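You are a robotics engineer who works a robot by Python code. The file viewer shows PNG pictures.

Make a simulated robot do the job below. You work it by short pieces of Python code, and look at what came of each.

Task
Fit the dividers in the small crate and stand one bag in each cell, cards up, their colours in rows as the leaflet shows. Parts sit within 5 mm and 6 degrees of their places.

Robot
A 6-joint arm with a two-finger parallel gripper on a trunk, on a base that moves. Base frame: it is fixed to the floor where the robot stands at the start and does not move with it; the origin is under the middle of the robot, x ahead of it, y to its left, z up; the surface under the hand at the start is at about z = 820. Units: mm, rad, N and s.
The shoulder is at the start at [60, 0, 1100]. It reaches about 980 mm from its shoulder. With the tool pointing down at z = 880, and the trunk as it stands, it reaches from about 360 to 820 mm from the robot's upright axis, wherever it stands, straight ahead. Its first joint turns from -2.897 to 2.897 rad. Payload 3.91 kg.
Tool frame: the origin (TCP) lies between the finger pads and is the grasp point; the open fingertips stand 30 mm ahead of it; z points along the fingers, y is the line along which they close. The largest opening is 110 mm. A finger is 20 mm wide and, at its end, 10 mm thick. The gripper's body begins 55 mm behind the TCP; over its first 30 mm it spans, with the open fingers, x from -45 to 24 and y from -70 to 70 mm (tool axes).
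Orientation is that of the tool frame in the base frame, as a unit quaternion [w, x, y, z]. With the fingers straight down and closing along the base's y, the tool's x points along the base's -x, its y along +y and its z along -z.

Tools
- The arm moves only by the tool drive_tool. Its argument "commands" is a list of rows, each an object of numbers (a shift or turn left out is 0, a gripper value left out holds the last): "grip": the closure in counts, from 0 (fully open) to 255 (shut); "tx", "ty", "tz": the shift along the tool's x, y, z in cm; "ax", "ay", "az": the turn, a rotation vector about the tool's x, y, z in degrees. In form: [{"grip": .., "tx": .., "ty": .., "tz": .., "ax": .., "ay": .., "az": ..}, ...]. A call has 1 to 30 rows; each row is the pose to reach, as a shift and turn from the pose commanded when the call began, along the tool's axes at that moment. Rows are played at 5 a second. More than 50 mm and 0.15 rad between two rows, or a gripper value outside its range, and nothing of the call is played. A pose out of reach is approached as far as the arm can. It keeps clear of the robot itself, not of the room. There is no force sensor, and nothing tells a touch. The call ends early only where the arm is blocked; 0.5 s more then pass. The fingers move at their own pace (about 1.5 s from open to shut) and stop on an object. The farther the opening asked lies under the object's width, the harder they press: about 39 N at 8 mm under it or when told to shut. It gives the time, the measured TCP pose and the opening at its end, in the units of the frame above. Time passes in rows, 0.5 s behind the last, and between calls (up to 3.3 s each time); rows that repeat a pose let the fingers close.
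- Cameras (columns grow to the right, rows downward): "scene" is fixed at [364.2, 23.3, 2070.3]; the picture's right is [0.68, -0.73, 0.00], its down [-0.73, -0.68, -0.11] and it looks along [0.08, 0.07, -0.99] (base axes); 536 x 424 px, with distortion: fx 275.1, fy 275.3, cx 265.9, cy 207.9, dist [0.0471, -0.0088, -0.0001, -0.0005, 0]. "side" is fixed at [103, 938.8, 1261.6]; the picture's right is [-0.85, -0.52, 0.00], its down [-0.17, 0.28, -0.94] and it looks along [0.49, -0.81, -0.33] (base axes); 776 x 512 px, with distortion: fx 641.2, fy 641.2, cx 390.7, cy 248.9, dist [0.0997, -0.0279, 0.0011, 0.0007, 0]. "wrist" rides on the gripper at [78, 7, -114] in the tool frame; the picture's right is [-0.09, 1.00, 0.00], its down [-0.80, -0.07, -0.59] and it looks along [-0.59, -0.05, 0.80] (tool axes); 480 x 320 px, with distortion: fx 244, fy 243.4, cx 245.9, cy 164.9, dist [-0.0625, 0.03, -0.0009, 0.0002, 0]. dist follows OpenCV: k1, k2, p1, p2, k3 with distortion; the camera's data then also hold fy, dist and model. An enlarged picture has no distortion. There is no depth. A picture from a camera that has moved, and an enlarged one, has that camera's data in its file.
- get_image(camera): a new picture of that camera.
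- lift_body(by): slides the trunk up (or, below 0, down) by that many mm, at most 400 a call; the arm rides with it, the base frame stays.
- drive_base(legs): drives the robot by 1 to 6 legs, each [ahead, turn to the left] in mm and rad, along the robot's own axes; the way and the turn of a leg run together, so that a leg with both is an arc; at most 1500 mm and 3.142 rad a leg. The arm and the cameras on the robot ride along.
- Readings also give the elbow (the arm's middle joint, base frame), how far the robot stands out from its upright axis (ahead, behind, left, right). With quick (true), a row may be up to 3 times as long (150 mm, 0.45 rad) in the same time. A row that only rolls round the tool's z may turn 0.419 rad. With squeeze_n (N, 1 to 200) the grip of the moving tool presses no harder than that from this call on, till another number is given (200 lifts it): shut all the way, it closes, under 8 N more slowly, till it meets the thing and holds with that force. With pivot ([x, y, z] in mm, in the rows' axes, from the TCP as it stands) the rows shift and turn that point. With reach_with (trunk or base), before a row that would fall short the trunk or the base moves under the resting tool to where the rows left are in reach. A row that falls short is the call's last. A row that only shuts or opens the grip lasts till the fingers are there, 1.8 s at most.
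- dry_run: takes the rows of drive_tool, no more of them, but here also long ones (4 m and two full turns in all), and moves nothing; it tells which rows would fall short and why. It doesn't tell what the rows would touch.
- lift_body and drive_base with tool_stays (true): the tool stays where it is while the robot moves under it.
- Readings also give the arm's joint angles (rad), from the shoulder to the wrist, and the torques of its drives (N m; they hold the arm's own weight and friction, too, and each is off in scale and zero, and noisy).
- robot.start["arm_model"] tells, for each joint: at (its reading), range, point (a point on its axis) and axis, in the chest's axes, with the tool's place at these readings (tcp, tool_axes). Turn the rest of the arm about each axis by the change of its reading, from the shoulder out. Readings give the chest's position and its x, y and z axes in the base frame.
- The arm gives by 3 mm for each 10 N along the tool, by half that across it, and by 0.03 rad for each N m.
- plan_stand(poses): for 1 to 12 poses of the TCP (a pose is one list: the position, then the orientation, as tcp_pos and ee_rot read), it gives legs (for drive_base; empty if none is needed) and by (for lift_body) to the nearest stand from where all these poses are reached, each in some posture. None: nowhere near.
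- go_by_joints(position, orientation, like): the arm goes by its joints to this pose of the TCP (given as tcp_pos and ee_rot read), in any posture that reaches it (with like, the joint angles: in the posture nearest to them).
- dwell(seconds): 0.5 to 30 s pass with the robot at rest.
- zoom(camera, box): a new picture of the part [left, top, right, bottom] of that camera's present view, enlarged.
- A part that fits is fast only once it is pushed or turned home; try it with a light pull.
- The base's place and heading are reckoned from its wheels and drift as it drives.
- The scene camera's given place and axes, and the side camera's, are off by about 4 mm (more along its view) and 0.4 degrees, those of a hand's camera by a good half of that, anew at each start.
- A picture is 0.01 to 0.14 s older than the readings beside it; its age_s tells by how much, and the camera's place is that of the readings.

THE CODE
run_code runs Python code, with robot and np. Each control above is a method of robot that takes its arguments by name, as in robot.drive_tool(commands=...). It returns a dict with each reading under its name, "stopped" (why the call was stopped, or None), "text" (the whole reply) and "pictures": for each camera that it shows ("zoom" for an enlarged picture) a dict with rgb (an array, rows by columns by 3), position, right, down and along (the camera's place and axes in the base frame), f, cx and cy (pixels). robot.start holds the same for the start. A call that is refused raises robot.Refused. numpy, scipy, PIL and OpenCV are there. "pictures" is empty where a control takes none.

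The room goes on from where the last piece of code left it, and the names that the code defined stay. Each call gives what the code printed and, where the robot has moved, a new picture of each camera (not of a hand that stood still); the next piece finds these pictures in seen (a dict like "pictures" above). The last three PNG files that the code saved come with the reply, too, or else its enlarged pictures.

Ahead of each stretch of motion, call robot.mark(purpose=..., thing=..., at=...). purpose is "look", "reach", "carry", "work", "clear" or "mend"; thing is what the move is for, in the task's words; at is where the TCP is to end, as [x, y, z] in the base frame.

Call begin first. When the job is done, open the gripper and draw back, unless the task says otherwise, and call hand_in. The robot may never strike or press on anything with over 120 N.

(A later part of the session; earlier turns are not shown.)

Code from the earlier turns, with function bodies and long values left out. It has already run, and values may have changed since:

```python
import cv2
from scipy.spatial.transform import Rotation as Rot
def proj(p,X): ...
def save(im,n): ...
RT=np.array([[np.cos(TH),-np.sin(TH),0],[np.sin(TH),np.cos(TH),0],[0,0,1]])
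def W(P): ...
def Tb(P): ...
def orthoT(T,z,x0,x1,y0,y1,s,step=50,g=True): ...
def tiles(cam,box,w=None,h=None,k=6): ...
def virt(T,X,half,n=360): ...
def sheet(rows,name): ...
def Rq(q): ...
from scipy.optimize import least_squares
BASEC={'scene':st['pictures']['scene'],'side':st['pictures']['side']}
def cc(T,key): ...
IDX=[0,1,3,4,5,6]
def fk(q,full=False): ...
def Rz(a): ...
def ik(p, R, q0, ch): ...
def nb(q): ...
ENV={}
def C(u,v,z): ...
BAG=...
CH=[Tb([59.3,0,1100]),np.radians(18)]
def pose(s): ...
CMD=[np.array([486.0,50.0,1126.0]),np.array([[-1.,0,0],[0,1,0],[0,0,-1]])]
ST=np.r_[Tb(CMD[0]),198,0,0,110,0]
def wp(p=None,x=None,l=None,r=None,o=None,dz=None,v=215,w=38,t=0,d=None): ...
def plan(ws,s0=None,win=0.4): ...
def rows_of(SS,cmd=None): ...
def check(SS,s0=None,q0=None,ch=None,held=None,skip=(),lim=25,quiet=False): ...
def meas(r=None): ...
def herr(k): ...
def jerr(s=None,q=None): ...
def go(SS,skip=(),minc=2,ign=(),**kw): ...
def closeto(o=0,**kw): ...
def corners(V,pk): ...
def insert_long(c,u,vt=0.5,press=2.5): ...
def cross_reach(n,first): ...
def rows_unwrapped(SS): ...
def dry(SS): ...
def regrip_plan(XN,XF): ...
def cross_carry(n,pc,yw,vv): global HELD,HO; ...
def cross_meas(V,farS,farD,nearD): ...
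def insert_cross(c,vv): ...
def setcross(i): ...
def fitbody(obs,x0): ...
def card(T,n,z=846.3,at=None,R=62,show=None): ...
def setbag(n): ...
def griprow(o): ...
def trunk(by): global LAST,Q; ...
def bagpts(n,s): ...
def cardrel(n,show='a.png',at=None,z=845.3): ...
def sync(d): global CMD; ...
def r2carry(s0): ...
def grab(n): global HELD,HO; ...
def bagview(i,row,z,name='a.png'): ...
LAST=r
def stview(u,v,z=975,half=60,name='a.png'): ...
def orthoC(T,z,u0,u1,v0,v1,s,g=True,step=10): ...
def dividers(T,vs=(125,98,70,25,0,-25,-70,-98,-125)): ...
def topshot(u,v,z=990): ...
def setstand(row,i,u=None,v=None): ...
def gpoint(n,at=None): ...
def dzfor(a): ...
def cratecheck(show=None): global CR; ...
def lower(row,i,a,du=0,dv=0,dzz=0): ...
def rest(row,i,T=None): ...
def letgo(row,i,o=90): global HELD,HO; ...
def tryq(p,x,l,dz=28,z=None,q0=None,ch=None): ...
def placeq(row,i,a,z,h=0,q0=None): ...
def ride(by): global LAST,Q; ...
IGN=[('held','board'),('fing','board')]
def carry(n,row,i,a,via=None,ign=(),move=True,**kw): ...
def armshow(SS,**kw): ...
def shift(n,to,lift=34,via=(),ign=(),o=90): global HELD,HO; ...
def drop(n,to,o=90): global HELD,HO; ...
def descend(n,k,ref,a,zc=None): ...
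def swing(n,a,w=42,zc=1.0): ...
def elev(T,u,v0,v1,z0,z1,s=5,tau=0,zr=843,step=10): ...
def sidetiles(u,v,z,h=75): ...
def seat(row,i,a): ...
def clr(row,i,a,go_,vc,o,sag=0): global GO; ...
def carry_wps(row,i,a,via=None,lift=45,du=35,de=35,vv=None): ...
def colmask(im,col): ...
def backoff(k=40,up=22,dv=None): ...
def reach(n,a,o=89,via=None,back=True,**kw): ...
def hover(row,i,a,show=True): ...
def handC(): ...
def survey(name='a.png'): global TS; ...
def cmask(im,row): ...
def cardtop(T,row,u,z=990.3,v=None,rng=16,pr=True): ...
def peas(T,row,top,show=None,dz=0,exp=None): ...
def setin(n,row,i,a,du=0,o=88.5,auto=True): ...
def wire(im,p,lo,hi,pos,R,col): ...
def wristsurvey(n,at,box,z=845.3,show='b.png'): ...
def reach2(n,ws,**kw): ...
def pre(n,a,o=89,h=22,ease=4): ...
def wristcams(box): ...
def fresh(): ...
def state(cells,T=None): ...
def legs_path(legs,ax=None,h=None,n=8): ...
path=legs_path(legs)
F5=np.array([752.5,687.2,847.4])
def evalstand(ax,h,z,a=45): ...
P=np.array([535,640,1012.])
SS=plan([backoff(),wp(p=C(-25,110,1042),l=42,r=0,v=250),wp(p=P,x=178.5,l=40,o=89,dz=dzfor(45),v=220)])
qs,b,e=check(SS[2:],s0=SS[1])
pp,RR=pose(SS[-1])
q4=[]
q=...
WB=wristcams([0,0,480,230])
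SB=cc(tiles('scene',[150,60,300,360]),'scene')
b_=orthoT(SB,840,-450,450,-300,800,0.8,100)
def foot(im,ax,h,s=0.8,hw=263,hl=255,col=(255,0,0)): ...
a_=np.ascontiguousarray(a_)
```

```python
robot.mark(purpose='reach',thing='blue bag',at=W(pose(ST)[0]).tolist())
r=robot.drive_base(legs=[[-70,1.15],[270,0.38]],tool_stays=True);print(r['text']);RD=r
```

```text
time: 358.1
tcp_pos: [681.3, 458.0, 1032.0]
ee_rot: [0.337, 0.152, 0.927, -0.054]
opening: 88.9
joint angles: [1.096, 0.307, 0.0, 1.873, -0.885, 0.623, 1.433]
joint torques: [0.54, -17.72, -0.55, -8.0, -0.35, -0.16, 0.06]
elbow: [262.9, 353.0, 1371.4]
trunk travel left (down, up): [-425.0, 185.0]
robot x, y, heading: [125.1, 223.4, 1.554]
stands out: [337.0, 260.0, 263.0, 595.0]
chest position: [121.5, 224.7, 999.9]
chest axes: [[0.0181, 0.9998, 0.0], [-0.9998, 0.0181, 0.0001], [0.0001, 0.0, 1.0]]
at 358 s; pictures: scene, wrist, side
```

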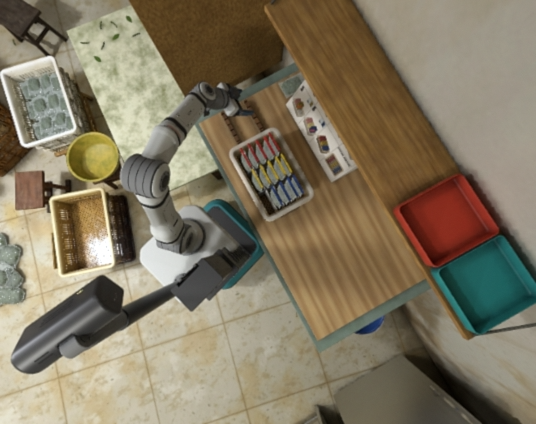

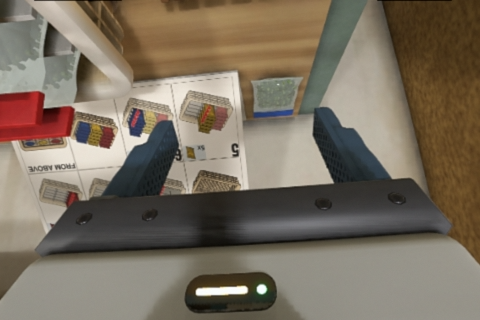

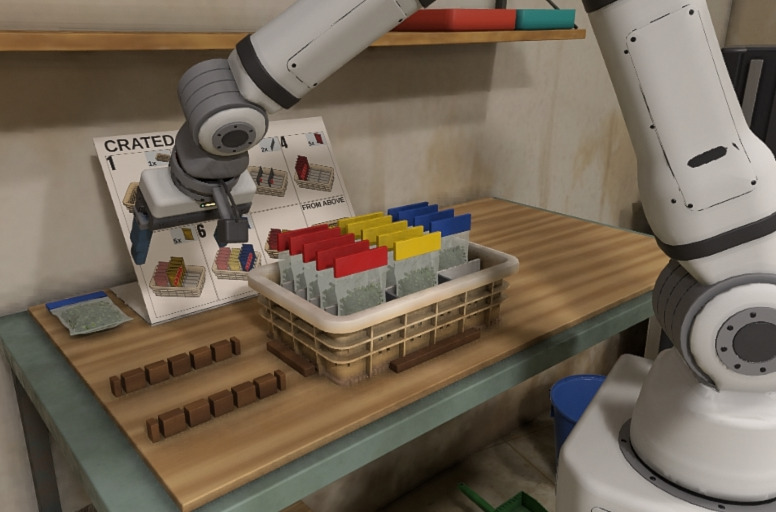

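```python
print(RD['stopped']);LAST=RD;Q=np.array(RD['joint angles'])
WA=wristcams([0,0,480,230])
lc,lh,lR=ENV['leaflet'];ln=lR[:,0];lp=lc-ln*2
def hit(p,uv):
    d=(uv[:,0:1]-p['cx'])/p['f']*p['right']+(uv[:,1:2]-p['cy'])/p['f']*p['down']+p['along'];o=Tb(p['position']);d=Tb(d)
    t1=((lp-o)@ln)/(d@ln);X1=o+d*t1[:,None];q=np.abs((X1-lc)@lR);on=(q[:,1]<lh[1]-4)&(q[:,2]<lh[2]-4)
    return W(X1),on
X0=W([770,540,935]);qa=virt(WB,X0,150,1100);qb=virt(WA,X0,150,1100)
ga,gb=[cv2.cvtColor(q['rgb'],cv2.COLOR_RGB2GRAY) for q in(qa,qb)]
sift=cv2.SIFT_create(4000);ka,da=sift.detectAndCompute(ga,None);kb,db=sift.detectAndCompute(gb,None)
m=[a for a,b in cv2.BFMatcher().knnMatch(da,db,k=2) if a.distance<0.7*b.distance]
ua=np.array([ka[x.queryIdx].pt for x in m]);ub=np.array([kb[x.trainIdx].pt for x in m]);X,on=hit(qa,ua)
H,inl=cv2.findHomography(ua[on],ub[on],cv2.RANSAC,1.5);X=X[on][inl.ravel()>0];ub=ub[on][inl.ravel()>0];print(len(m),on.sum(),len(X))
c0=np.array(LAST['tcp_pos'])
def res(h):
    R=Rot.from_rotvec(h[3:]).as_matrix();p=dict(qb,position=c0+R@(qb['position']-c0)+h[:3],right=R@qb['right'],down=R@qb['down'],along=R@qb['along'])
    return np.r_[(proj(p,X)-ub).ravel()/0.7,h[2]/1.0,h[3:5]/0.003]
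s=least_squares(res,np.zeros(6),x_scale=[1,1,1,.002,.002,.002],loss='soft_l1');h=s.x;print('hand shift (table)',Tb(h[:3]).round(1),'turn',np.degrees(h[3:]).round(2),'rms',np.sqrt(np.mean(s.fun**2)).round(2))
sheet([[qa,qb]],'a.png')
SA=cc(tiles('scene',[120,170,280,330]),'scene');save(orthoT(SA,840,-230,330,-30,540,1.6,50),'b.png')
print(Tb(RD['chest position']),np.degrees(np.arctan2(*Tb(np.array(RD['chest axes'])[0])[[1,0]])))
```

```text
None
1217 1188 928
hand shift (table) [ 7.2 -2.5 -0.8] turn [ 0.03 -0.05 -0.52] rms 0.27
[ 46.12 251.25 999.9 ] 106.96285223401081
at 358 s; pictures: b.png
```

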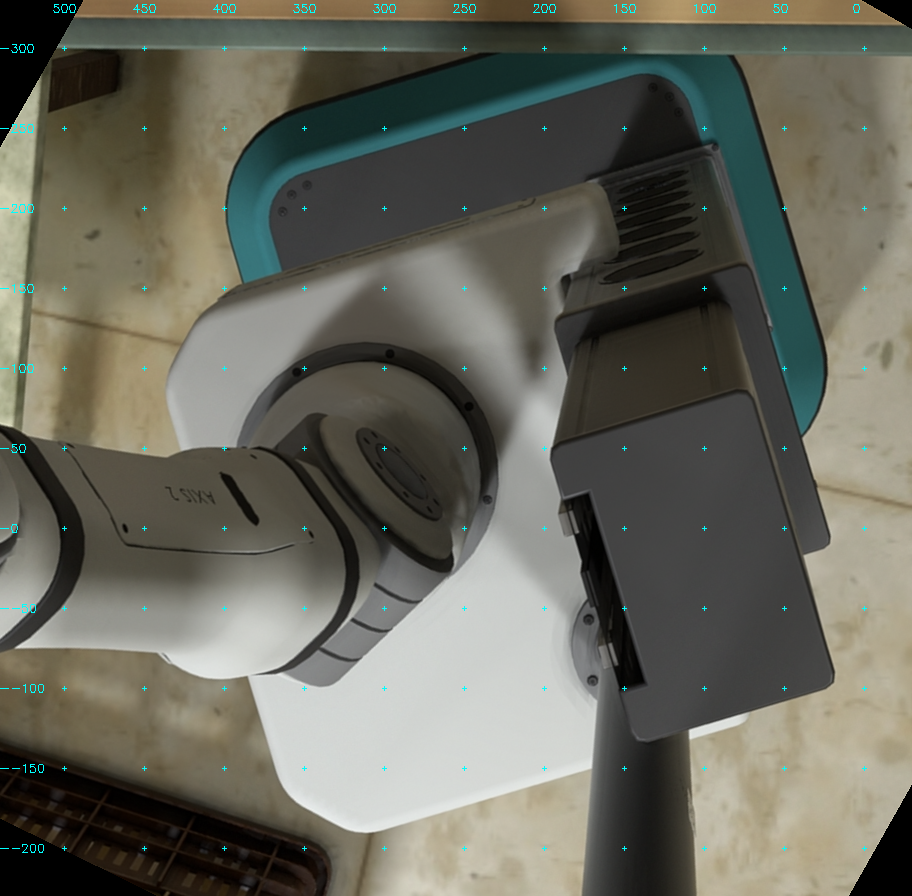

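```python
TR=np.eye(3);TT=np.zeros(3)
def addT(c,shift,yaw):
    # further correction: turn by yaw about c (base frame), then shift (base frame)
    global TR,TT
    R=Rz(yaw);TR=R@TR;TT=R@(TT-c)+c+shift
def fix(r):
    r=dict(r);r['raw']={k_:r[k_] for k_ in('tcp_pos','ee_rot','chest position','chest axes') if k_ in r}
    r['tcp_pos']=TR@np.array(r['tcp_pos'])+TT;x=Rot.from_matrix(TR@Rq(r['ee_rot'])).as_quat();r['ee_rot']=[x[3],x[0],x[1],x[2]]
    r['chest position']=TR@np.array(r['chest position'])+TT;r['chest axes']=np.array(r['chest axes'])@TR.T
    return r
def refix():
    global LAST
    LAST=fix(dict(LAST,**LAST['raw']))
def zoom(cam,box):
    p=robot.zoom(camera=cam,box=[float(b) for b in box])['pictures']['zoom']
    if cam=='wrist': p=dict(p,position=TR@np.array(p['position'])+TT,right=TR@p['right'],down=TR@p['down'],along=TR@p['along'])
    return p
def run(SS,**kw):
    global ST,CMD,Q,LAST
    assert len(SS)<=30,len(SS)
    r=fix(robot.drive_tool(commands=rows_of(SS),**kw));LAST=r
    ST=SS[-1].copy();p,R=pose(ST);CMD=[W(p),RT@R];Q=np.array(r['joint angles'])
    pm,Rm=meas(r);er=np.degrees(Rot.from_matrix(Rm@R.T).as_rotvec())
    print('t',r['time'],'stopped',r['stopped'],'open',r['opening'],'tcp',pm.round(1),'err',(pm-p).round(1),er.round(2),'q',Q[IDX].round(2),'trunk',r['trunk travel left (down, up)'][1])
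    if r['stopped'] or np.linalg.norm(pm-p)>7: print(r['text']);raise RuntimeError('move fell short')
    return r
def ride(by):
    global LAST,Q
    r=fix(robot.lift_body(by=by));LAST=r;Q=np.array(r['joint angles']);z=1185-r['trunk travel left (down, up)'][1]
    sync(np.array([0,0,z-CH[0][2]]));CH[0][2]=z
    pm,Rm=meas(r);p,R=pose(ST)
    print('t',r['time'],r['stopped'],'trunk z',z,'err',(pm-p).round(1),np.degrees(Rot.from_matrix(Rm@R.T).as_rotvec()).round(2),'jerr',jerr())
    return r
def setCH():
    x,y,hd=LAST['robot x, y, heading'];p=Tb(TR@np.array([x,y,0])+TT);CH[0][:2]=p[:2];CH[1]=hd+np.arctan2(TR[1,0],TR[0,0])+np.radians(18)
def state_from(p,R,s):
    def e(x):
        t=s.copy();t[:6]=x;a,B=pose(t);return np.r_[a-p,200*Rot.from_matrix(B@R.T).as_rotvec()]
    t=s.copy();t[:6]=least_squares(e,s[:6]).x;return t
addT(c0,h[:3]*[1,1,0],h[5]);LAST=fix(RD);setCH();print(CH,np.degrees(CH[1]),Tb(LAST['chest position']))
pp,RR=fresh();print('fresh',Tb(TR@pp+TT),'reading',meas()[0],'old cmd',pose(ST)[0],'old cmd moved',Tb(TR@W(pose(ST)[0])+TT))
a_,B_=fk(Q);print('from joints',Rz(CH[1])@a_+CH[0]);print(state_from(*meas(),ST).round(2),ST.round(2))
```

```text
[array([  53.6 ,  252.79, 1000.  ]), np.float64(1.8591363476148761)] 106.52066625769912 [ 49.77 252.95 999.9 ]
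fresh [ 514.13  640.87 1031.74] reading [ 513.62  643.65 1032.  ] old cmd [ 516.75  640.48 1033.76] old cmd moved [ 523.9   637.92 1033.76]
from joints [ 516.29  640.81 1031.88]
[ 531.85  643.36 1010.22  179.07   39.93    0.21   89.     28.4 ] [ 535.   640.  1012.   178.5   40.     0.    89.    28.4]
at 358 s; pictures: none, as the robot has not moved
```

```python
s=ST.copy();s[3]=179.05;s[4]=40;s[5]=0;p,R=pose(s);s[:3]+=np.array([515.6,642.8,1033.8])-p;ST=s;sync(np.zeros(3))
CH[0][:2]=[52.0,252.9]
F5=np.array([751.5,688.3,847.4])
SS=plan([wp(p=F5+[-75,2,62],x=178.5,l=45,v=220),wp(p=F5+[-40,1,36],v=110)]);assert dry(SS)
robot.mark(purpose='reach',thing='blue bag',at=W(pose(np.array([*F5,178.5,45,0,89,dzfor(45)]))[0]).tolist())
try: go(SS,minc=12)
except RuntimeError as ex: print(ex)
pp,RR=fresh();print('fresh',Tb(TR@pp+TT),pose(ST)[0],state_from(*meas(),ST).round(2))
TB=wristcams([60,0,420,200]);save(orthoT(TB,846.4,690,900,590,770,4,10),'a.png')
```

```text
every row is in reach
rows 9 ik err 0.0 joint margin 0.71 max dq/row 0.09 min|q6| 0.52 min q4 1.39 end q [ 1.22  0.83  1.39 -1.09  0.52  1.54]
  near: fing-leaflet 24@8
t 360.3 stopped None open 88.9 tcp [690.2 690.2 900.1] err [-1.2  0.3 -3.4] [ 0.06  0.2  -0.16] q [ 1.22  0.83  1.39 -1.08  0.52  1.54] trunk 185.0
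fresh [689.68 687.57 901.98] [691.42 689.83 903.48] [710.22 689.59 879.95 178.39  44.8    0.07  89.    28.4 ]
at 360 s; pictures: scene, wrist, side, a.png
```

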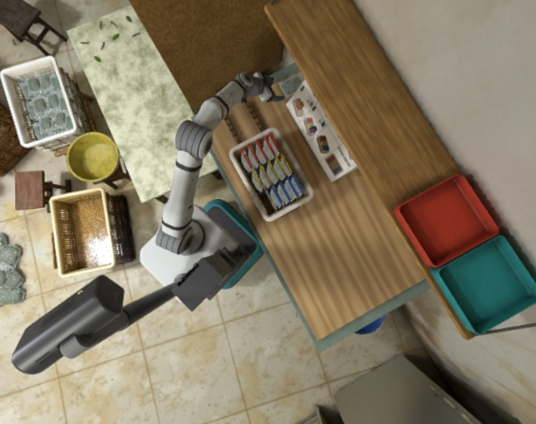

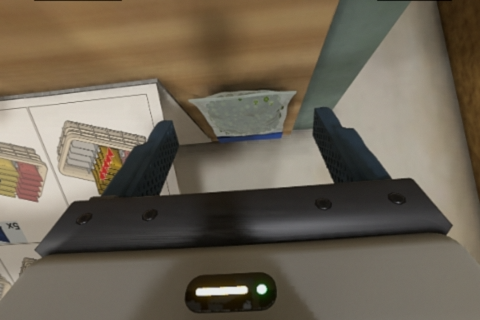

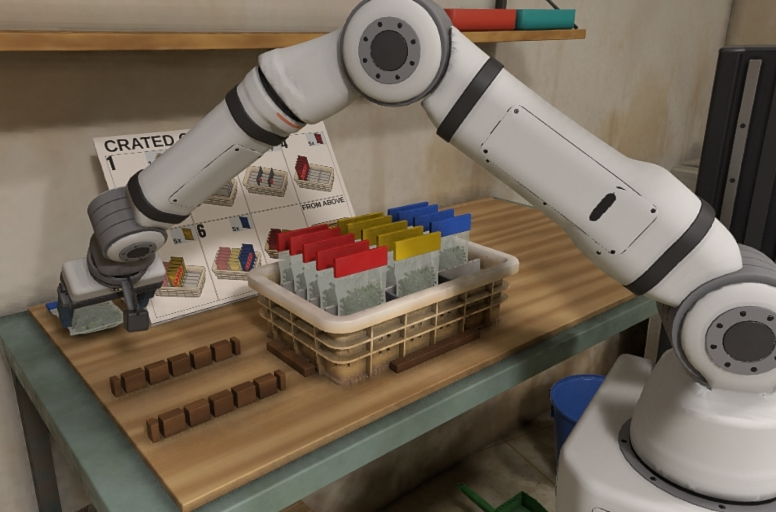

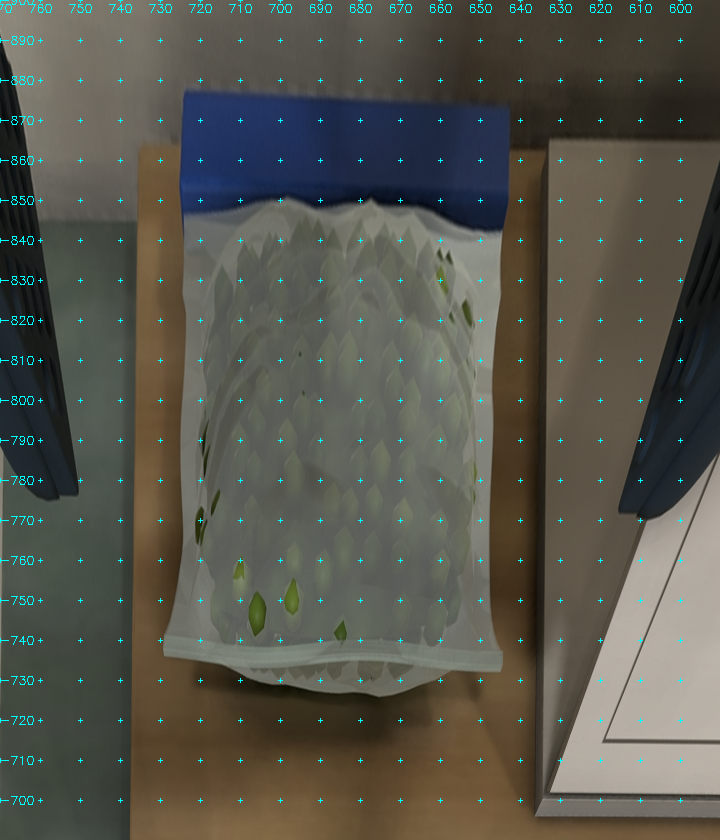

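```python
F5=np.array([751.8,688.4,847.8])
SS=plan([wp(p=F5+[-7,0.2,14],v=75),wp(p=F5,v=45)]);go(SS,minc=0.3)
print(meas()[0]+meas()[1][:,2]*ST[7])
assert meas()[0][2]-pose(ST)[0][2]<1.5
r=closeto(0)
```

```text
rows 7 ik err 0.0 joint margin 1.10 max dq/row 0.04 min|q6| 0.50 min q4 1.24 end q [ 1.25  0.96  1.24 -1.05  0.5   1.47]
  near: fing-B5 1@4, fing-leaflet 1@6, fing-board 8@6, fing-leafbase 8@6, body-rackF 16@6, fing-table 19@6
t 362.1 stopped None open 88.9 tcp [729.4 689.5 865.9] err [-2.3  0.6 -2. ] [ 0.06  0.2  -0.16] q [ 1.26  0.96  1.24 -1.04  0.5   1.47] trunk 185.0
[749.42 688.94 845.75]
t 363.1 stopped None open 83.3 tcp [729.7 689.5 865.7] err [-2.   0.6 -2.2] [ 0.06  0.2  -0.16] q [ 1.26  0.96  1.24 -1.05  0.5   1.47] trunk 185.0
at 363 s; pictures: scene, wrist, side
```

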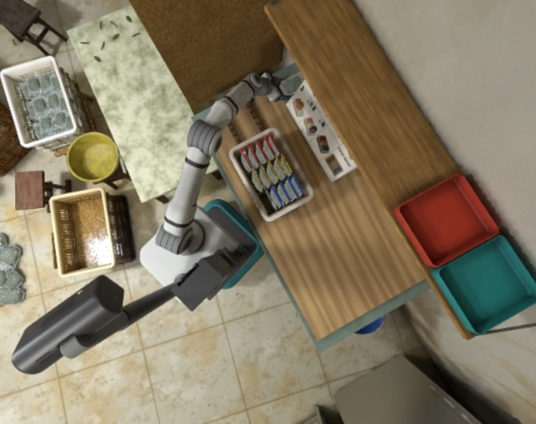

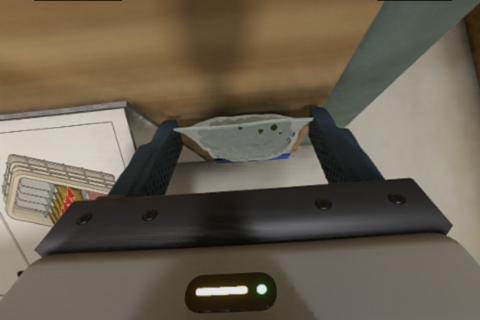

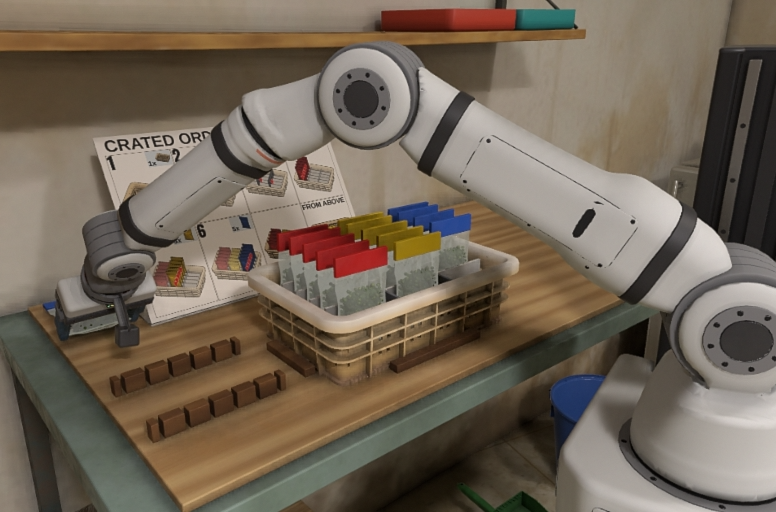

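```python
HELD=bagpts('B5',ST);HO=83.3;del ENV['B5'],ENV['B5c']
p0=ST[:3].copy()
SS=plan([wp(p=p0+[-12,2,9],v=55),wp(p=p0+[-120,8,40],v=150),wp(p=[450,655,1050],x=191,l=45,v=215,w=35)]);assert dry(SS)
qs,b,e=check(SS[2:],s0=SS[1])
robot.mark(purpose='carry',thing='blue bag',at=W(pose(SS[-1])[0]).tolist())
go(SS,minc=0.5,ign=IGN)
legs=[[-235,-1.15]];path=legs_path(legs,n=10);p,R=pose(ST);pc=Rz(-CH[1])@(p-CH[0]);Rc=Rz(-CH[1])@R
for ch in path:
    s=state_from(Rz(ch[1])@pc+ch[0],Rz(ch[1])@Rc,np.r_[ST[:3],ST[3]+np.degrees(ch[1]-CH[1]),ST[4:]]);_,b,_=check([s],s0=s,ch=ch,quiet=True,lim=45);print(ch[0][:2].round(0),round(np.degrees(ch[1])),s[:5].round(0),min([(round(v[0]),k_) for k_,v in b.items()]+[(99,'')]))
```

```text
every row is in reach
rows 11 ik err 0.0 joint margin 0.49 max dq/row 0.11 min|q6| 0.51 min q4 1.35 end q [ 0.97  0.1   2.08 -1.03  0.56  1.49]
  near: held-board 10@0, fing-leaflet 11@0, fing-board 18@0, fing-leafbase 18@0, held-leaflet 19@0, held-leafbase 19@0, held-table 21@0, body-rackF 21@0
rows 13 ik err 0.0 joint margin 0.49 max dq/row 0.10 min|q6| 0.50 min q4 1.24 end q [ 0.97  0.1   2.08 -1.03  0.56  1.49]
  near: held-board 0@0, fing-leaflet 4@0, fing-board 8@0, fing-leafbase 11@0, held-table 11@0, held-leafbase 15@0, body-rackF 16@1, held-leaflet 18@0, fing-table 19@0
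t 366.1 stopped None open 83.3 tcp [ 424.9  650.8 1066.9] err [-5.4 -0.3 -3.2] [ 0.15  0.18 -0.26] q [ 0.97  0.1   2.09 -1.04  0.56  1.51] trunk 185.0
[ 57. 230.] 100 [ 499.  584. 1050.  184.   45.] (99, '')
[ 60. 207.] 93 [ 539.  507. 1050.  178.   45.] (45, ('held', 'SR4'))
[ 60. 183.] 87 [ 571.  427. 1050.  171.   45.] (99, '')
[ 57. 160.] 80 [ 593.  343. 1050.  165.   45.] (99, '')
[ 52. 137.] 74 [ 605.  258. 1050.  158.   45.] (99, '')
[ 44. 115.] 67 [ 607.  172. 1050.  151.   45.] (99, '')
[34. 94.] 60 [ 599.   86. 1050.  145.   45.] (99, '')
[21. 74.] 54 [ 582.    1. 1050.  138.   45.] (99, '')
[ 6. 56.] 47 [ 555.  -81. 1050.  132.   45.] (99, '')
[-11.  40.] 41 [ 519. -159. 1050.  125.   45.] (99, '')
at 366 s; pictures: scene, wrist, side
```

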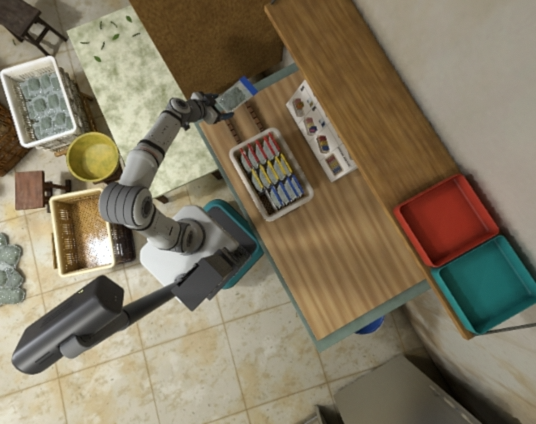

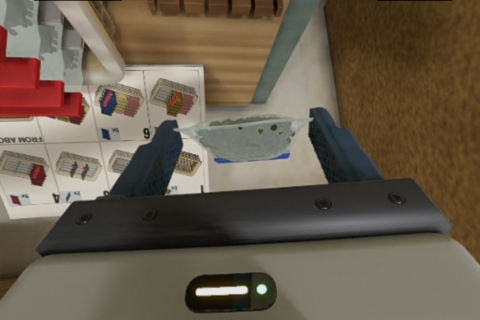

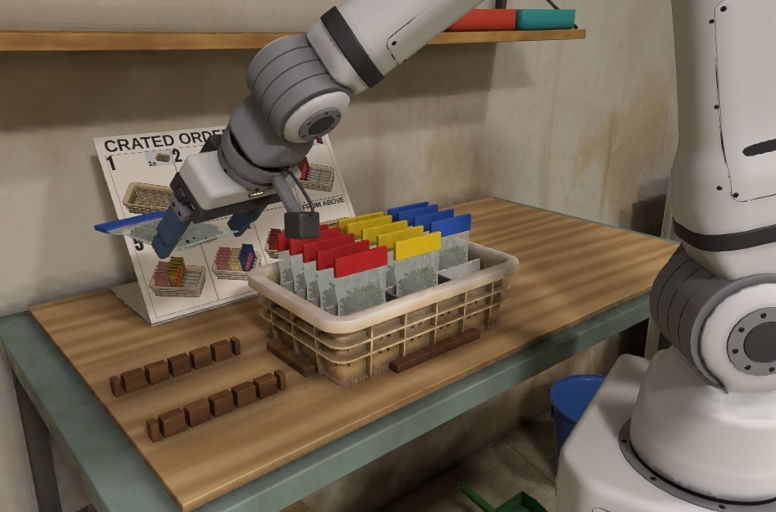

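```python
p,R=pose(ST);pc=Rz(-CH[1])@(p-CH[0]);Rc=Rz(-CH[1])@R;h0=CH[1]
# what the overhead camera sees of the held card, in the hand's frame, for re-registering
def heldcard():
    pm,Rm=meas();ref=pm+Rm[:,2]*ST[7];an=np.degrees(np.arctan2(Rm[1,2],Rm[0,2]));c=ref[:2]+120*np.array([np.cos(np.radians(an)),np.sin(np.radians(an))]);z=ref[2]-0.5
    pt=proj(cc([BASEC['scene']],'scene')[0],W([*c,z]))[0];T=cc([zoom('scene',[pt[0]-44,pt[1]-35,pt[0]+45,pt[1]+35.5])],'scene')
    k_=card(T,'B5',z=z,at=(*c,an));print('card',k_['c'],k_['a'],k_['w'],k_['h'],'hand',ref.round(1),round(an,2),'card in hand',(Rz(-np.radians(an))[:2,:2]@(k_['c']-ref[:2])).round(1),round(k_['a']-an,2));return k_,ref,an
HB5=heldcard()
robot.mark(purpose='carry',thing='blue bag',at=W(Rz(path[-1][1])@pc+path[-1][0]).tolist())
r=robot.drive_base(legs=legs);print(r['stopped'],r['text']);LAST=fix(r);Q=np.array(r['joint angles']);setCH()
ST=state_from(Rz(CH[1])@pc+CH[0],Rz(CH[1])@Rc,np.r_[ST[:3],ST[3]+np.degrees(CH[1]-h0),ST[4:]]);sync(np.zeros(3))
print(CH[0],np.degrees(CH[1]),ST.round(1),meas()[0]-pose(ST)[0]);HA5=heldcard()
```

```text
card [565.1 678.2] 11.1 84.5 25.3 hand [ 444.5  654.6 1046.8] 10.92 card in hand [122.8   0.3] 0.18
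None time: 369.8
tcp_pos: [405.9, -311.1, 1065.9]
ee_rot: [0.3, 0.572, 0.725, -0.238]
opening: 83.3
joint angles: [0.965, 0.096, 0.0, 2.089, -1.044, 0.557, 1.506]
joint torques: [0.38, -12.75, -0.49, -8.94, -0.41, -0.1, 0.02]
elbow: [109.7, 24.2, 1394.1]
trunk travel left (down, up): [-425.0, 185.0]
robot x, y, heading: [-3.2, 47.6, 0.331]
stands out: [339.0, 260.0, 263.0, 506.0]
chest position: [-6.7, 48.2, 998.5]
chest axes: [[0.9463, 0.3232, 0.0], [-0.3232, 0.9463, 0.0002], [0.0001, -0.0002, 1.0]]
[ -15.96   46.57 1000.  ] 36.44792791319943 [ 497.7 -190.6 1050.   120.9   45.     0.     0.    28.4] [-5.39  0.67 -4.18]
card [ 544.3 -301.7] -59.9 118.2 36.5 hand [ 492.3 -189.9 1045.8] -59.22 card in hand [122.6 -12.5] -0.68
at 370 s; pictures: scene, wrist, side, 1741_zoom.png, 1743_zoom.png
```

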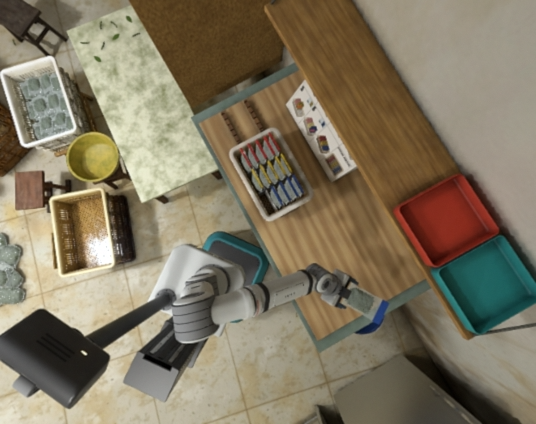

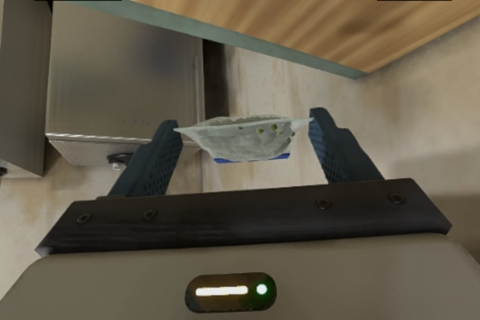

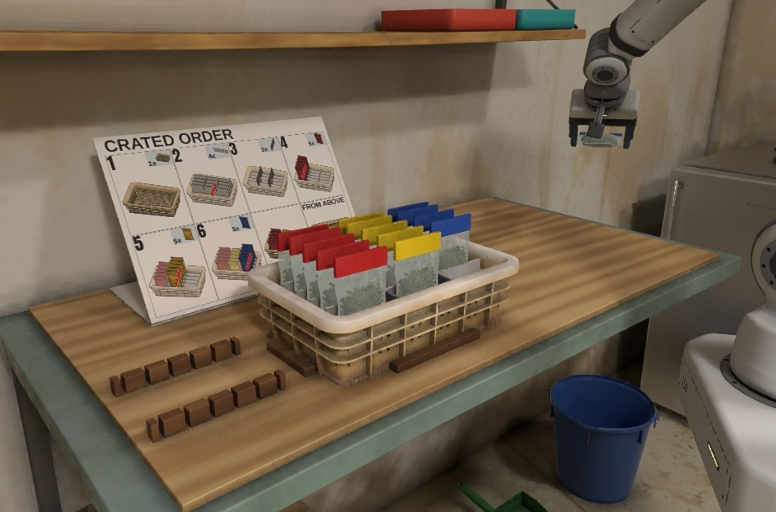

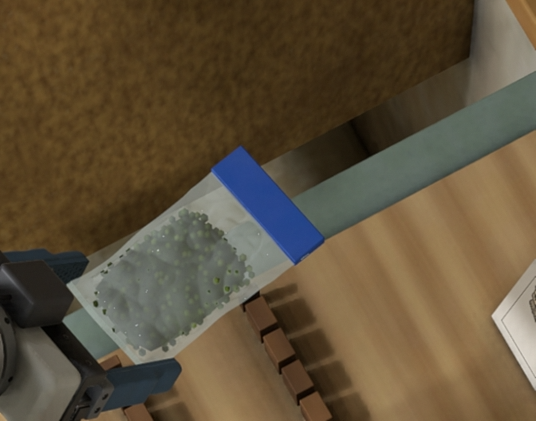

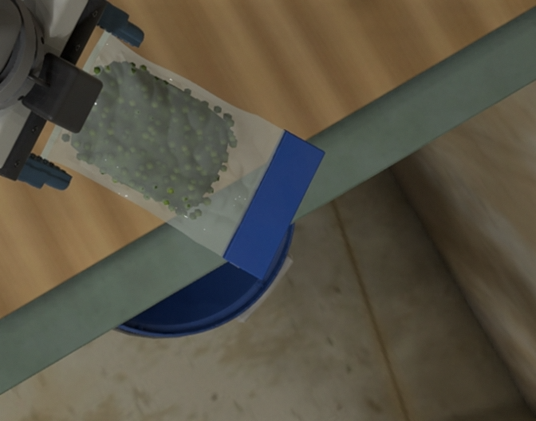

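```python
G0=np.array([462,-95,847.6])
SS=plan([wp(p=G0+[3,-10,45],x=127,v=200),wp(p=G0+[0,0,7],v=110),wp(p=G0,v=35)]);assert dry(SS)
robot.mark(purpose='carry',thing='blue bag',at=W(pose(SS[-1])[0]).tolist())
go(SS,minc=3,ign=IGN)
HA5=heldcard()
robot.mark(purpose='reach',thing='blue bag',at=W([548,-210,864]).tolist())
closeto(100);HELD=None;HO=None
HA6=heldcard()
```

```text
every row is in reach
rows 10 ik err 0.0 joint margin 0.12 max dq/row 0.23 min|q6| 0.49 min q4 2.10 end q [ 0.77  0.39  2.45 -2.06  0.6   2.76]
  near: held-board -1@9, fing-board 7@9, held-table 10@9, fing-table 18@9
t 372.1 stopped None open 83.2 tcp [444.8 -79.4 864.7] err [-5.1 -0.5 -3. ] [-0.47 -0.69 -0.06] q [ 0.77  0.4   2.46 -2.09  0.62  2.8 ] trunk 185.0
card [ 534.5 -190.7] -52.8 83.2 25.1 hand [457.1 -95.6 844.9] -52.8 card in hand [122.5   4.2] 0.0
t 372.9 stopped None open 100.4 tcp [445.7 -78.6 863.9] err [-4.2  0.3 -3.8] [-0.1   0.11 -0.02] q [ 0.77  0.4   2.46 -2.07  0.61  2.78] trunk 185.0
card [ 534.6 -190.5] -52.8 83.1 24.9 hand [457.7 -94.7 843.8] -53.17 card in hand [122.8   4.1] 0.37
at 373 s; pictures: scene, wrist, side, 1747_zoom.png, 1749_zoom.png
```

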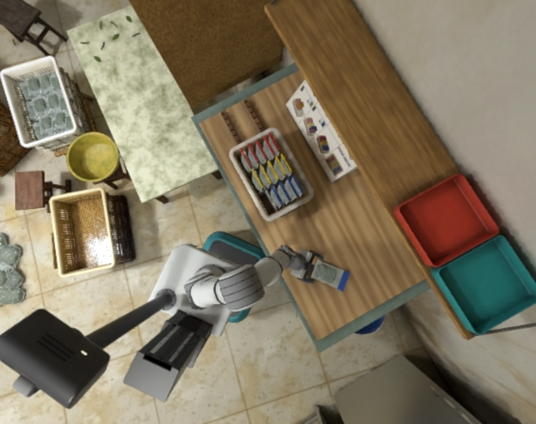

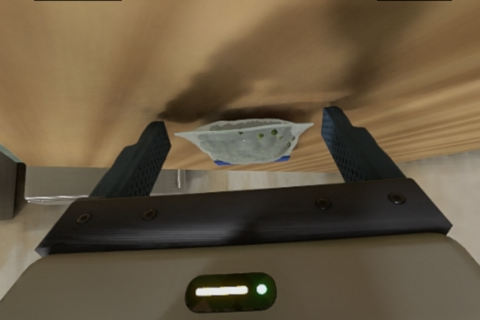

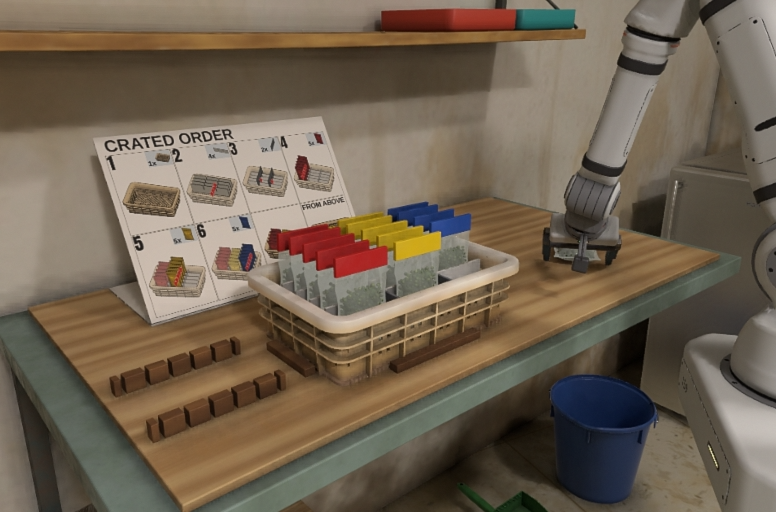

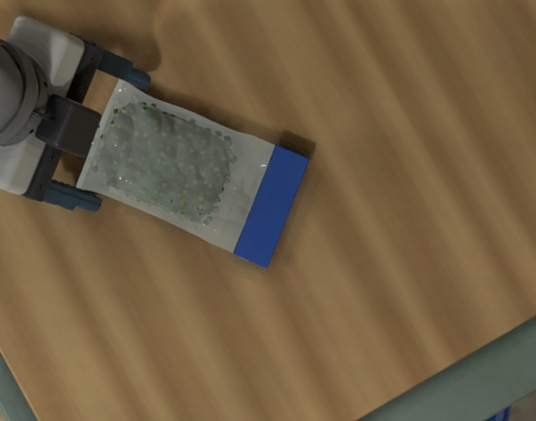

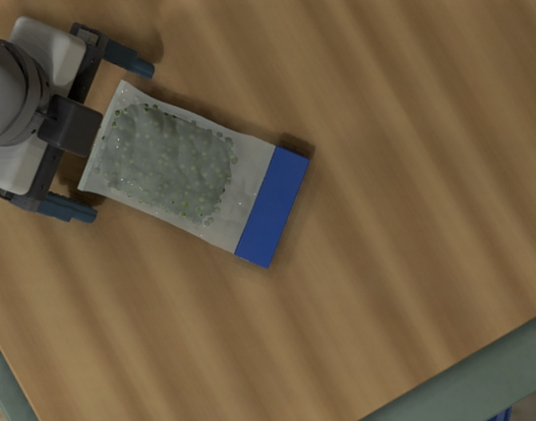

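```python
addT(np.zeros(3),W([3.1,2.35,0]),0);refix();setCH()
sync(np.array([461.5,-91.6,846.6])-ST[:3]);print(meas()[0]-pose(ST)[0])
k=HA6[0];BAG['B5']=(k['c'][0]+0.6,k['c'][1]+1.0,k['a']);setbag('B5')
GO=4.5;a=44;G=gpoint('B5')
for z in (1000,):
    for hh in (114,0):
        ug,zg,l,ut=seat('B',0,a);print(tryq(C(ug,-98,zg+hh),179.3,l,dzfor(a),q0=np.array([0,-.2,0,2.4,-1,.6,1.7]))[0].round(2))
p0=ST[:3].copy()
SS=plan([wp(p=p0+(G-p0)*0.15+[0,0,14],l=37,w=30),wp(p=p0+(G-p0)*0.9+[0,0,14],x=180+k['a'],l=-36,w=50),wp(p=G+[0,0,1.2],l=-a,dz=dzfor(a),v=50,w=30)])
qs,b,e=check(SS);assert dry(SS);assert np.abs(np.diff(qs,axis=0)).max()<0.62
robot.mark(purpose='reach',thing='blue bag',at=W(pose(SS[-1])[0]).tolist())
go(SS,minc=2,quick=True)
k,ref=cardrel('B5');pp,RR=fresh();print('fresh',Tb(TR@pp+TT)-pose(ST)[0])
```

```text
[-0.64 -0.72 -2.78]
[-0.06 -0.26  0.    2.31 -0.9   0.63  1.33]
[-0.06 -0.07  0.    2.5  -1.49  0.48  2.02]
rows 13 ik err 0.0 joint margin 0.12 max dq/row 0.80 min|q6| 0.32 min q4 0.91 end q [1.23 1.12 0.91 0.23 1.85 0.3 ]
  near: fing-board 4@12, fing-B5 7@0, fing-B5c 8@10, fing-table 15@12
every row is in reach
Traceback (most recent call last):
  File "code181", line 10, in <module>
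    qs,b,e=check(SS);assert dry(SS);assert np.abs(np.diff(qs,axis=0)).max()<0.62
                                           ^^^^^^^^^^^^^^^^^^^^^^^^^^^^^^^^^^^^^
AssertionError
at 373 s; pictures: scene, wrist, side
```

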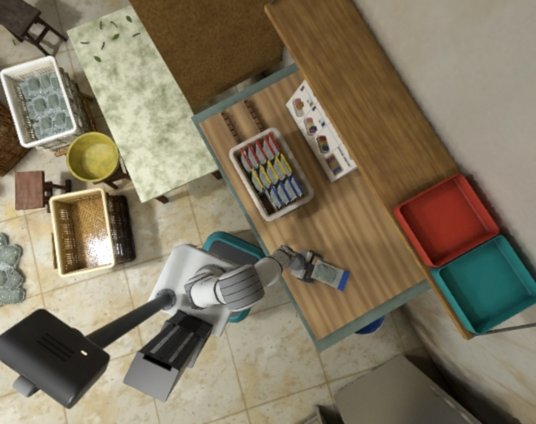

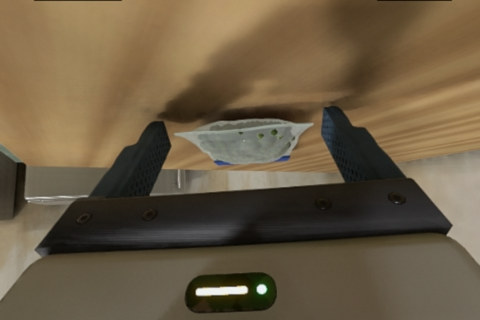

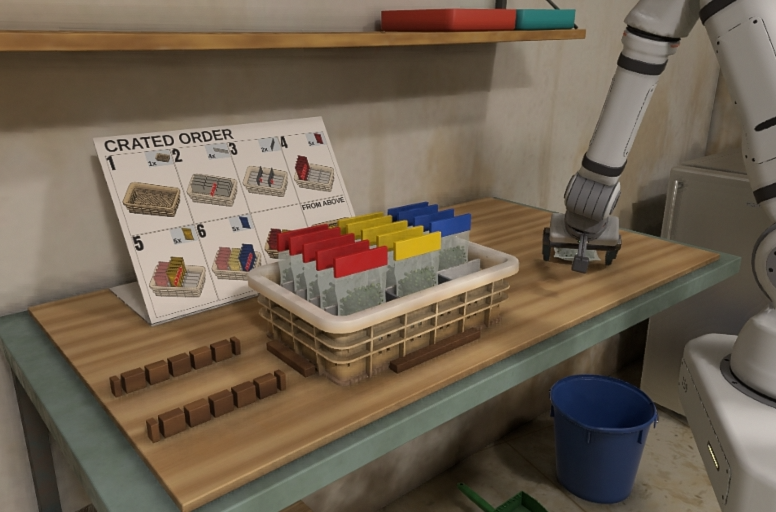

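```python
a=43
SS=plan([wp(p=p0+(G-p0)*0.1+[0,0,20],l=38,w=24),wp(p=p0+(G-p0)*0.45+[0,0,22],l=6,w=27),wp(p=p0+(G-p0)*0.95+[0,0,16],x=180+k['a'],l=-37,w=50),wp(p=G+[0,0,1.6],l=-a,dz=dzfor(a),v=50,w=30)])
qs,b,e=check(SS);assert dry(SS);print(np.abs(np.diff(qs,axis=0)).max(1).round(2));assert np.abs(np.diff(qs,axis=0)).max()<0.55
robot.mark(purpose='reach',thing='blue bag',at=W(pose(SS[-1])[0]).tolist())
go(SS,minc=2,quick=True)
k,ref=cardrel('B5');pp,RR=fresh();print('fresh',Tb(TR@pp+TT)-pose(ST)[0])
```

```text
rows 16 ik err 0.0 joint margin 0.12 max dq/row 0.45 min|q6| 0.33 min q4 0.93 end q [1.23 1.1  0.93 0.23 1.83 0.3 ]
  near: fing-board 4@15, fing-B5 7@0, fing-B5c 8@13, fing-table 15@15
every row is in reach
[0.17 0.31 0.4  0.45 0.37 0.24 0.16 0.16 0.21 0.23 0.24 0.2  0.12 0.06 0.02]
rows 16 ik err 0.0 joint margin 0.12 max dq/row 0.45 min|q6| 0.33 min q4 0.93 end q [1.23 1.1  0.93 0.23 1.83 0.3 ]
  near: fing-board 4@15, fing-B5 7@0, fing-B5c 8@13, fing-table 15@15
t 376.6 stopped None open 100.4 tcp [ 548.6 -208.7  863. ] err [-0.9 -0.4 -2.2] [-0.14  0.18  0.16] q [1.23 1.11 0.92 0.23 1.83 0.3 ] trunk 185.0
B5 {'c': array([ 534.5, -188.7]), 'a': np.float64(-52.8), 'h': np.float64(25.9), 'w': np.float64(83.5), 'fill': np.float64(1.01)} hand ref [ 536.8 -193.4  842.6] cmd [ 537.9 -193.1  844.6] card-hand [-2.3  4.7] hand yaw -52.6
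fresh [-2.22  0.42 -3.06]
at 377 s; pictures: scene, wrist, side, a.png
```

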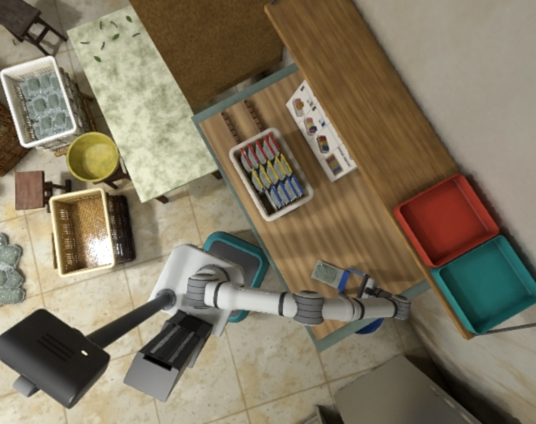

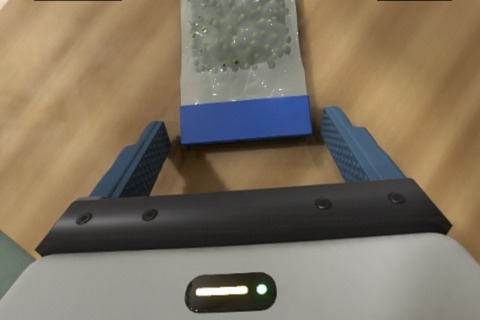

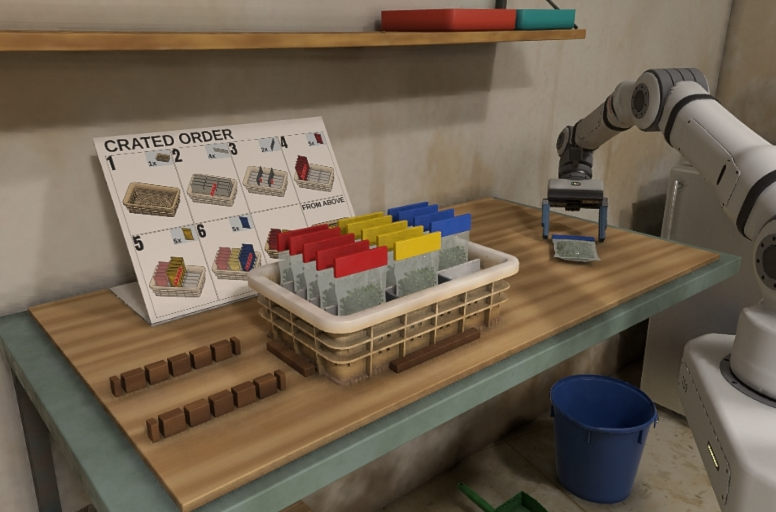

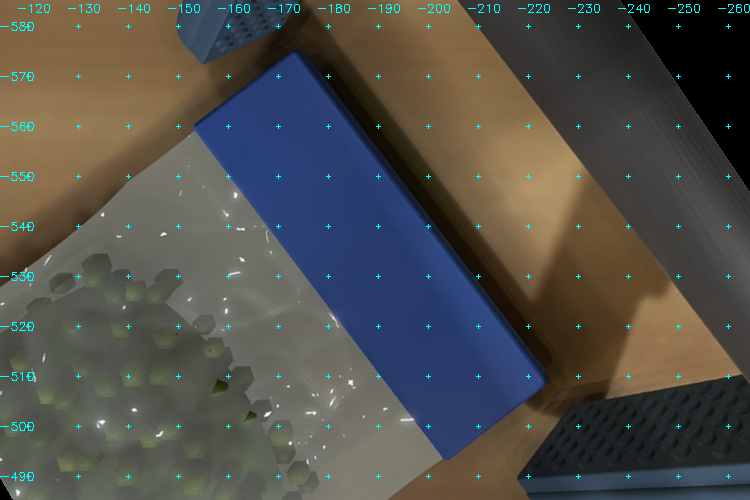

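```python
dT=np.array([-0.3,-1.8,0]);addT(np.zeros(3),W(dT),0);refix();setCH();sync(dT)
GO=4.8;G=gpoint('B5');BAG['B5']=(ST[0]-GO*np.cos(np.radians(-52.8)),ST[1]-GO*np.sin(np.radians(-52.8)),-52.8);setbag('B5')
grab('B5')
DV=0.0
via=[wp(p=[505,-70,960],x=150,l=-17,v=235,w=41)]
kw=dict(lift=34,de=32,vv=-245,du=55)
SS=plan(carry_wps('B',0,43,via,**kw));qs,b,e=check(SS[2:],s0=SS[1]);print(qs[:,1].min())
assert min(v[0] for v in b.values())>6
carry('B5','B',0,43,via,**kw)
du=hover('B',0,43)
z=handC()[2]+12.3-GO;T=topshot(-68,-98,z);kk=cardtop(T,'B',-68,z=z,rng=12);print(peas(T,'B',(kk[0],handC()[1]),dz=z-990.3))
```

```text
t 377.7 stopped None open 83.1 tcp [ 548.4 -210.7  862.5] err [-0.8 -0.5 -2.7] [0.01 0.29 0.09] q [1.23 1.12 0.91 0.23 1.83 0.3 ] trunk 185.0
rows 16 ik err 0.0 joint margin 0.20 max dq/row 0.38 min|q6| 0.58 min q4 1.08 end q [-0.06 -0.24  2.37 -1.02  0.58  1.49]
  near: held-SY0 9@15, held-X0 13@15, held-rimR 14@14, held-D0 18@15, held-rimN 22@15, held-SB1 23@15
-0.2623866717387579
every row is in reach
rows 18 ik err 0.0 joint margin 0.17 max dq/row 0.38 min|q6| 0.58 min q4 0.93 end q [-0.06 -0.24  2.37 -1.02  0.58  1.49]
  near: held-board 3@0, fing-board 8@0, held-SY0 9@17, held-X0 13@17, held-table 14@0, held-rimR 14@16, held-D0 18@17, fing-table 19@0, held-rimN 22@17, held-SB1 23@17
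t 381.7 stopped None open 83.1 tcp [ 394.7  259.7 1093. ] err [-1.  -0.8 -0.9] [0.02 0.13 0.29] q [-0.06 -0.24  2.37 -1.02  0.57  1.48] trunk 185.0
want u -68.8 hand [ -69.5  -98.5 1073.7]
B card top u -74.0 v -103.7 yaw 0.6 seen 77
{'peas': [[np.float64(-75.2), np.float64(-97.9), np.float64(-37.787257709129165), np.float64(-28.6)]], 'lean': np.float64(1.4), 'mid_u': np.float64(-75.8), 'foot_u': np.float64(-77.6), 'roll': np.float64(-0.7), 'mid_v': np.float64(-97.6)}
at 382 s; pictures: scene, wrist, side, a.png
```

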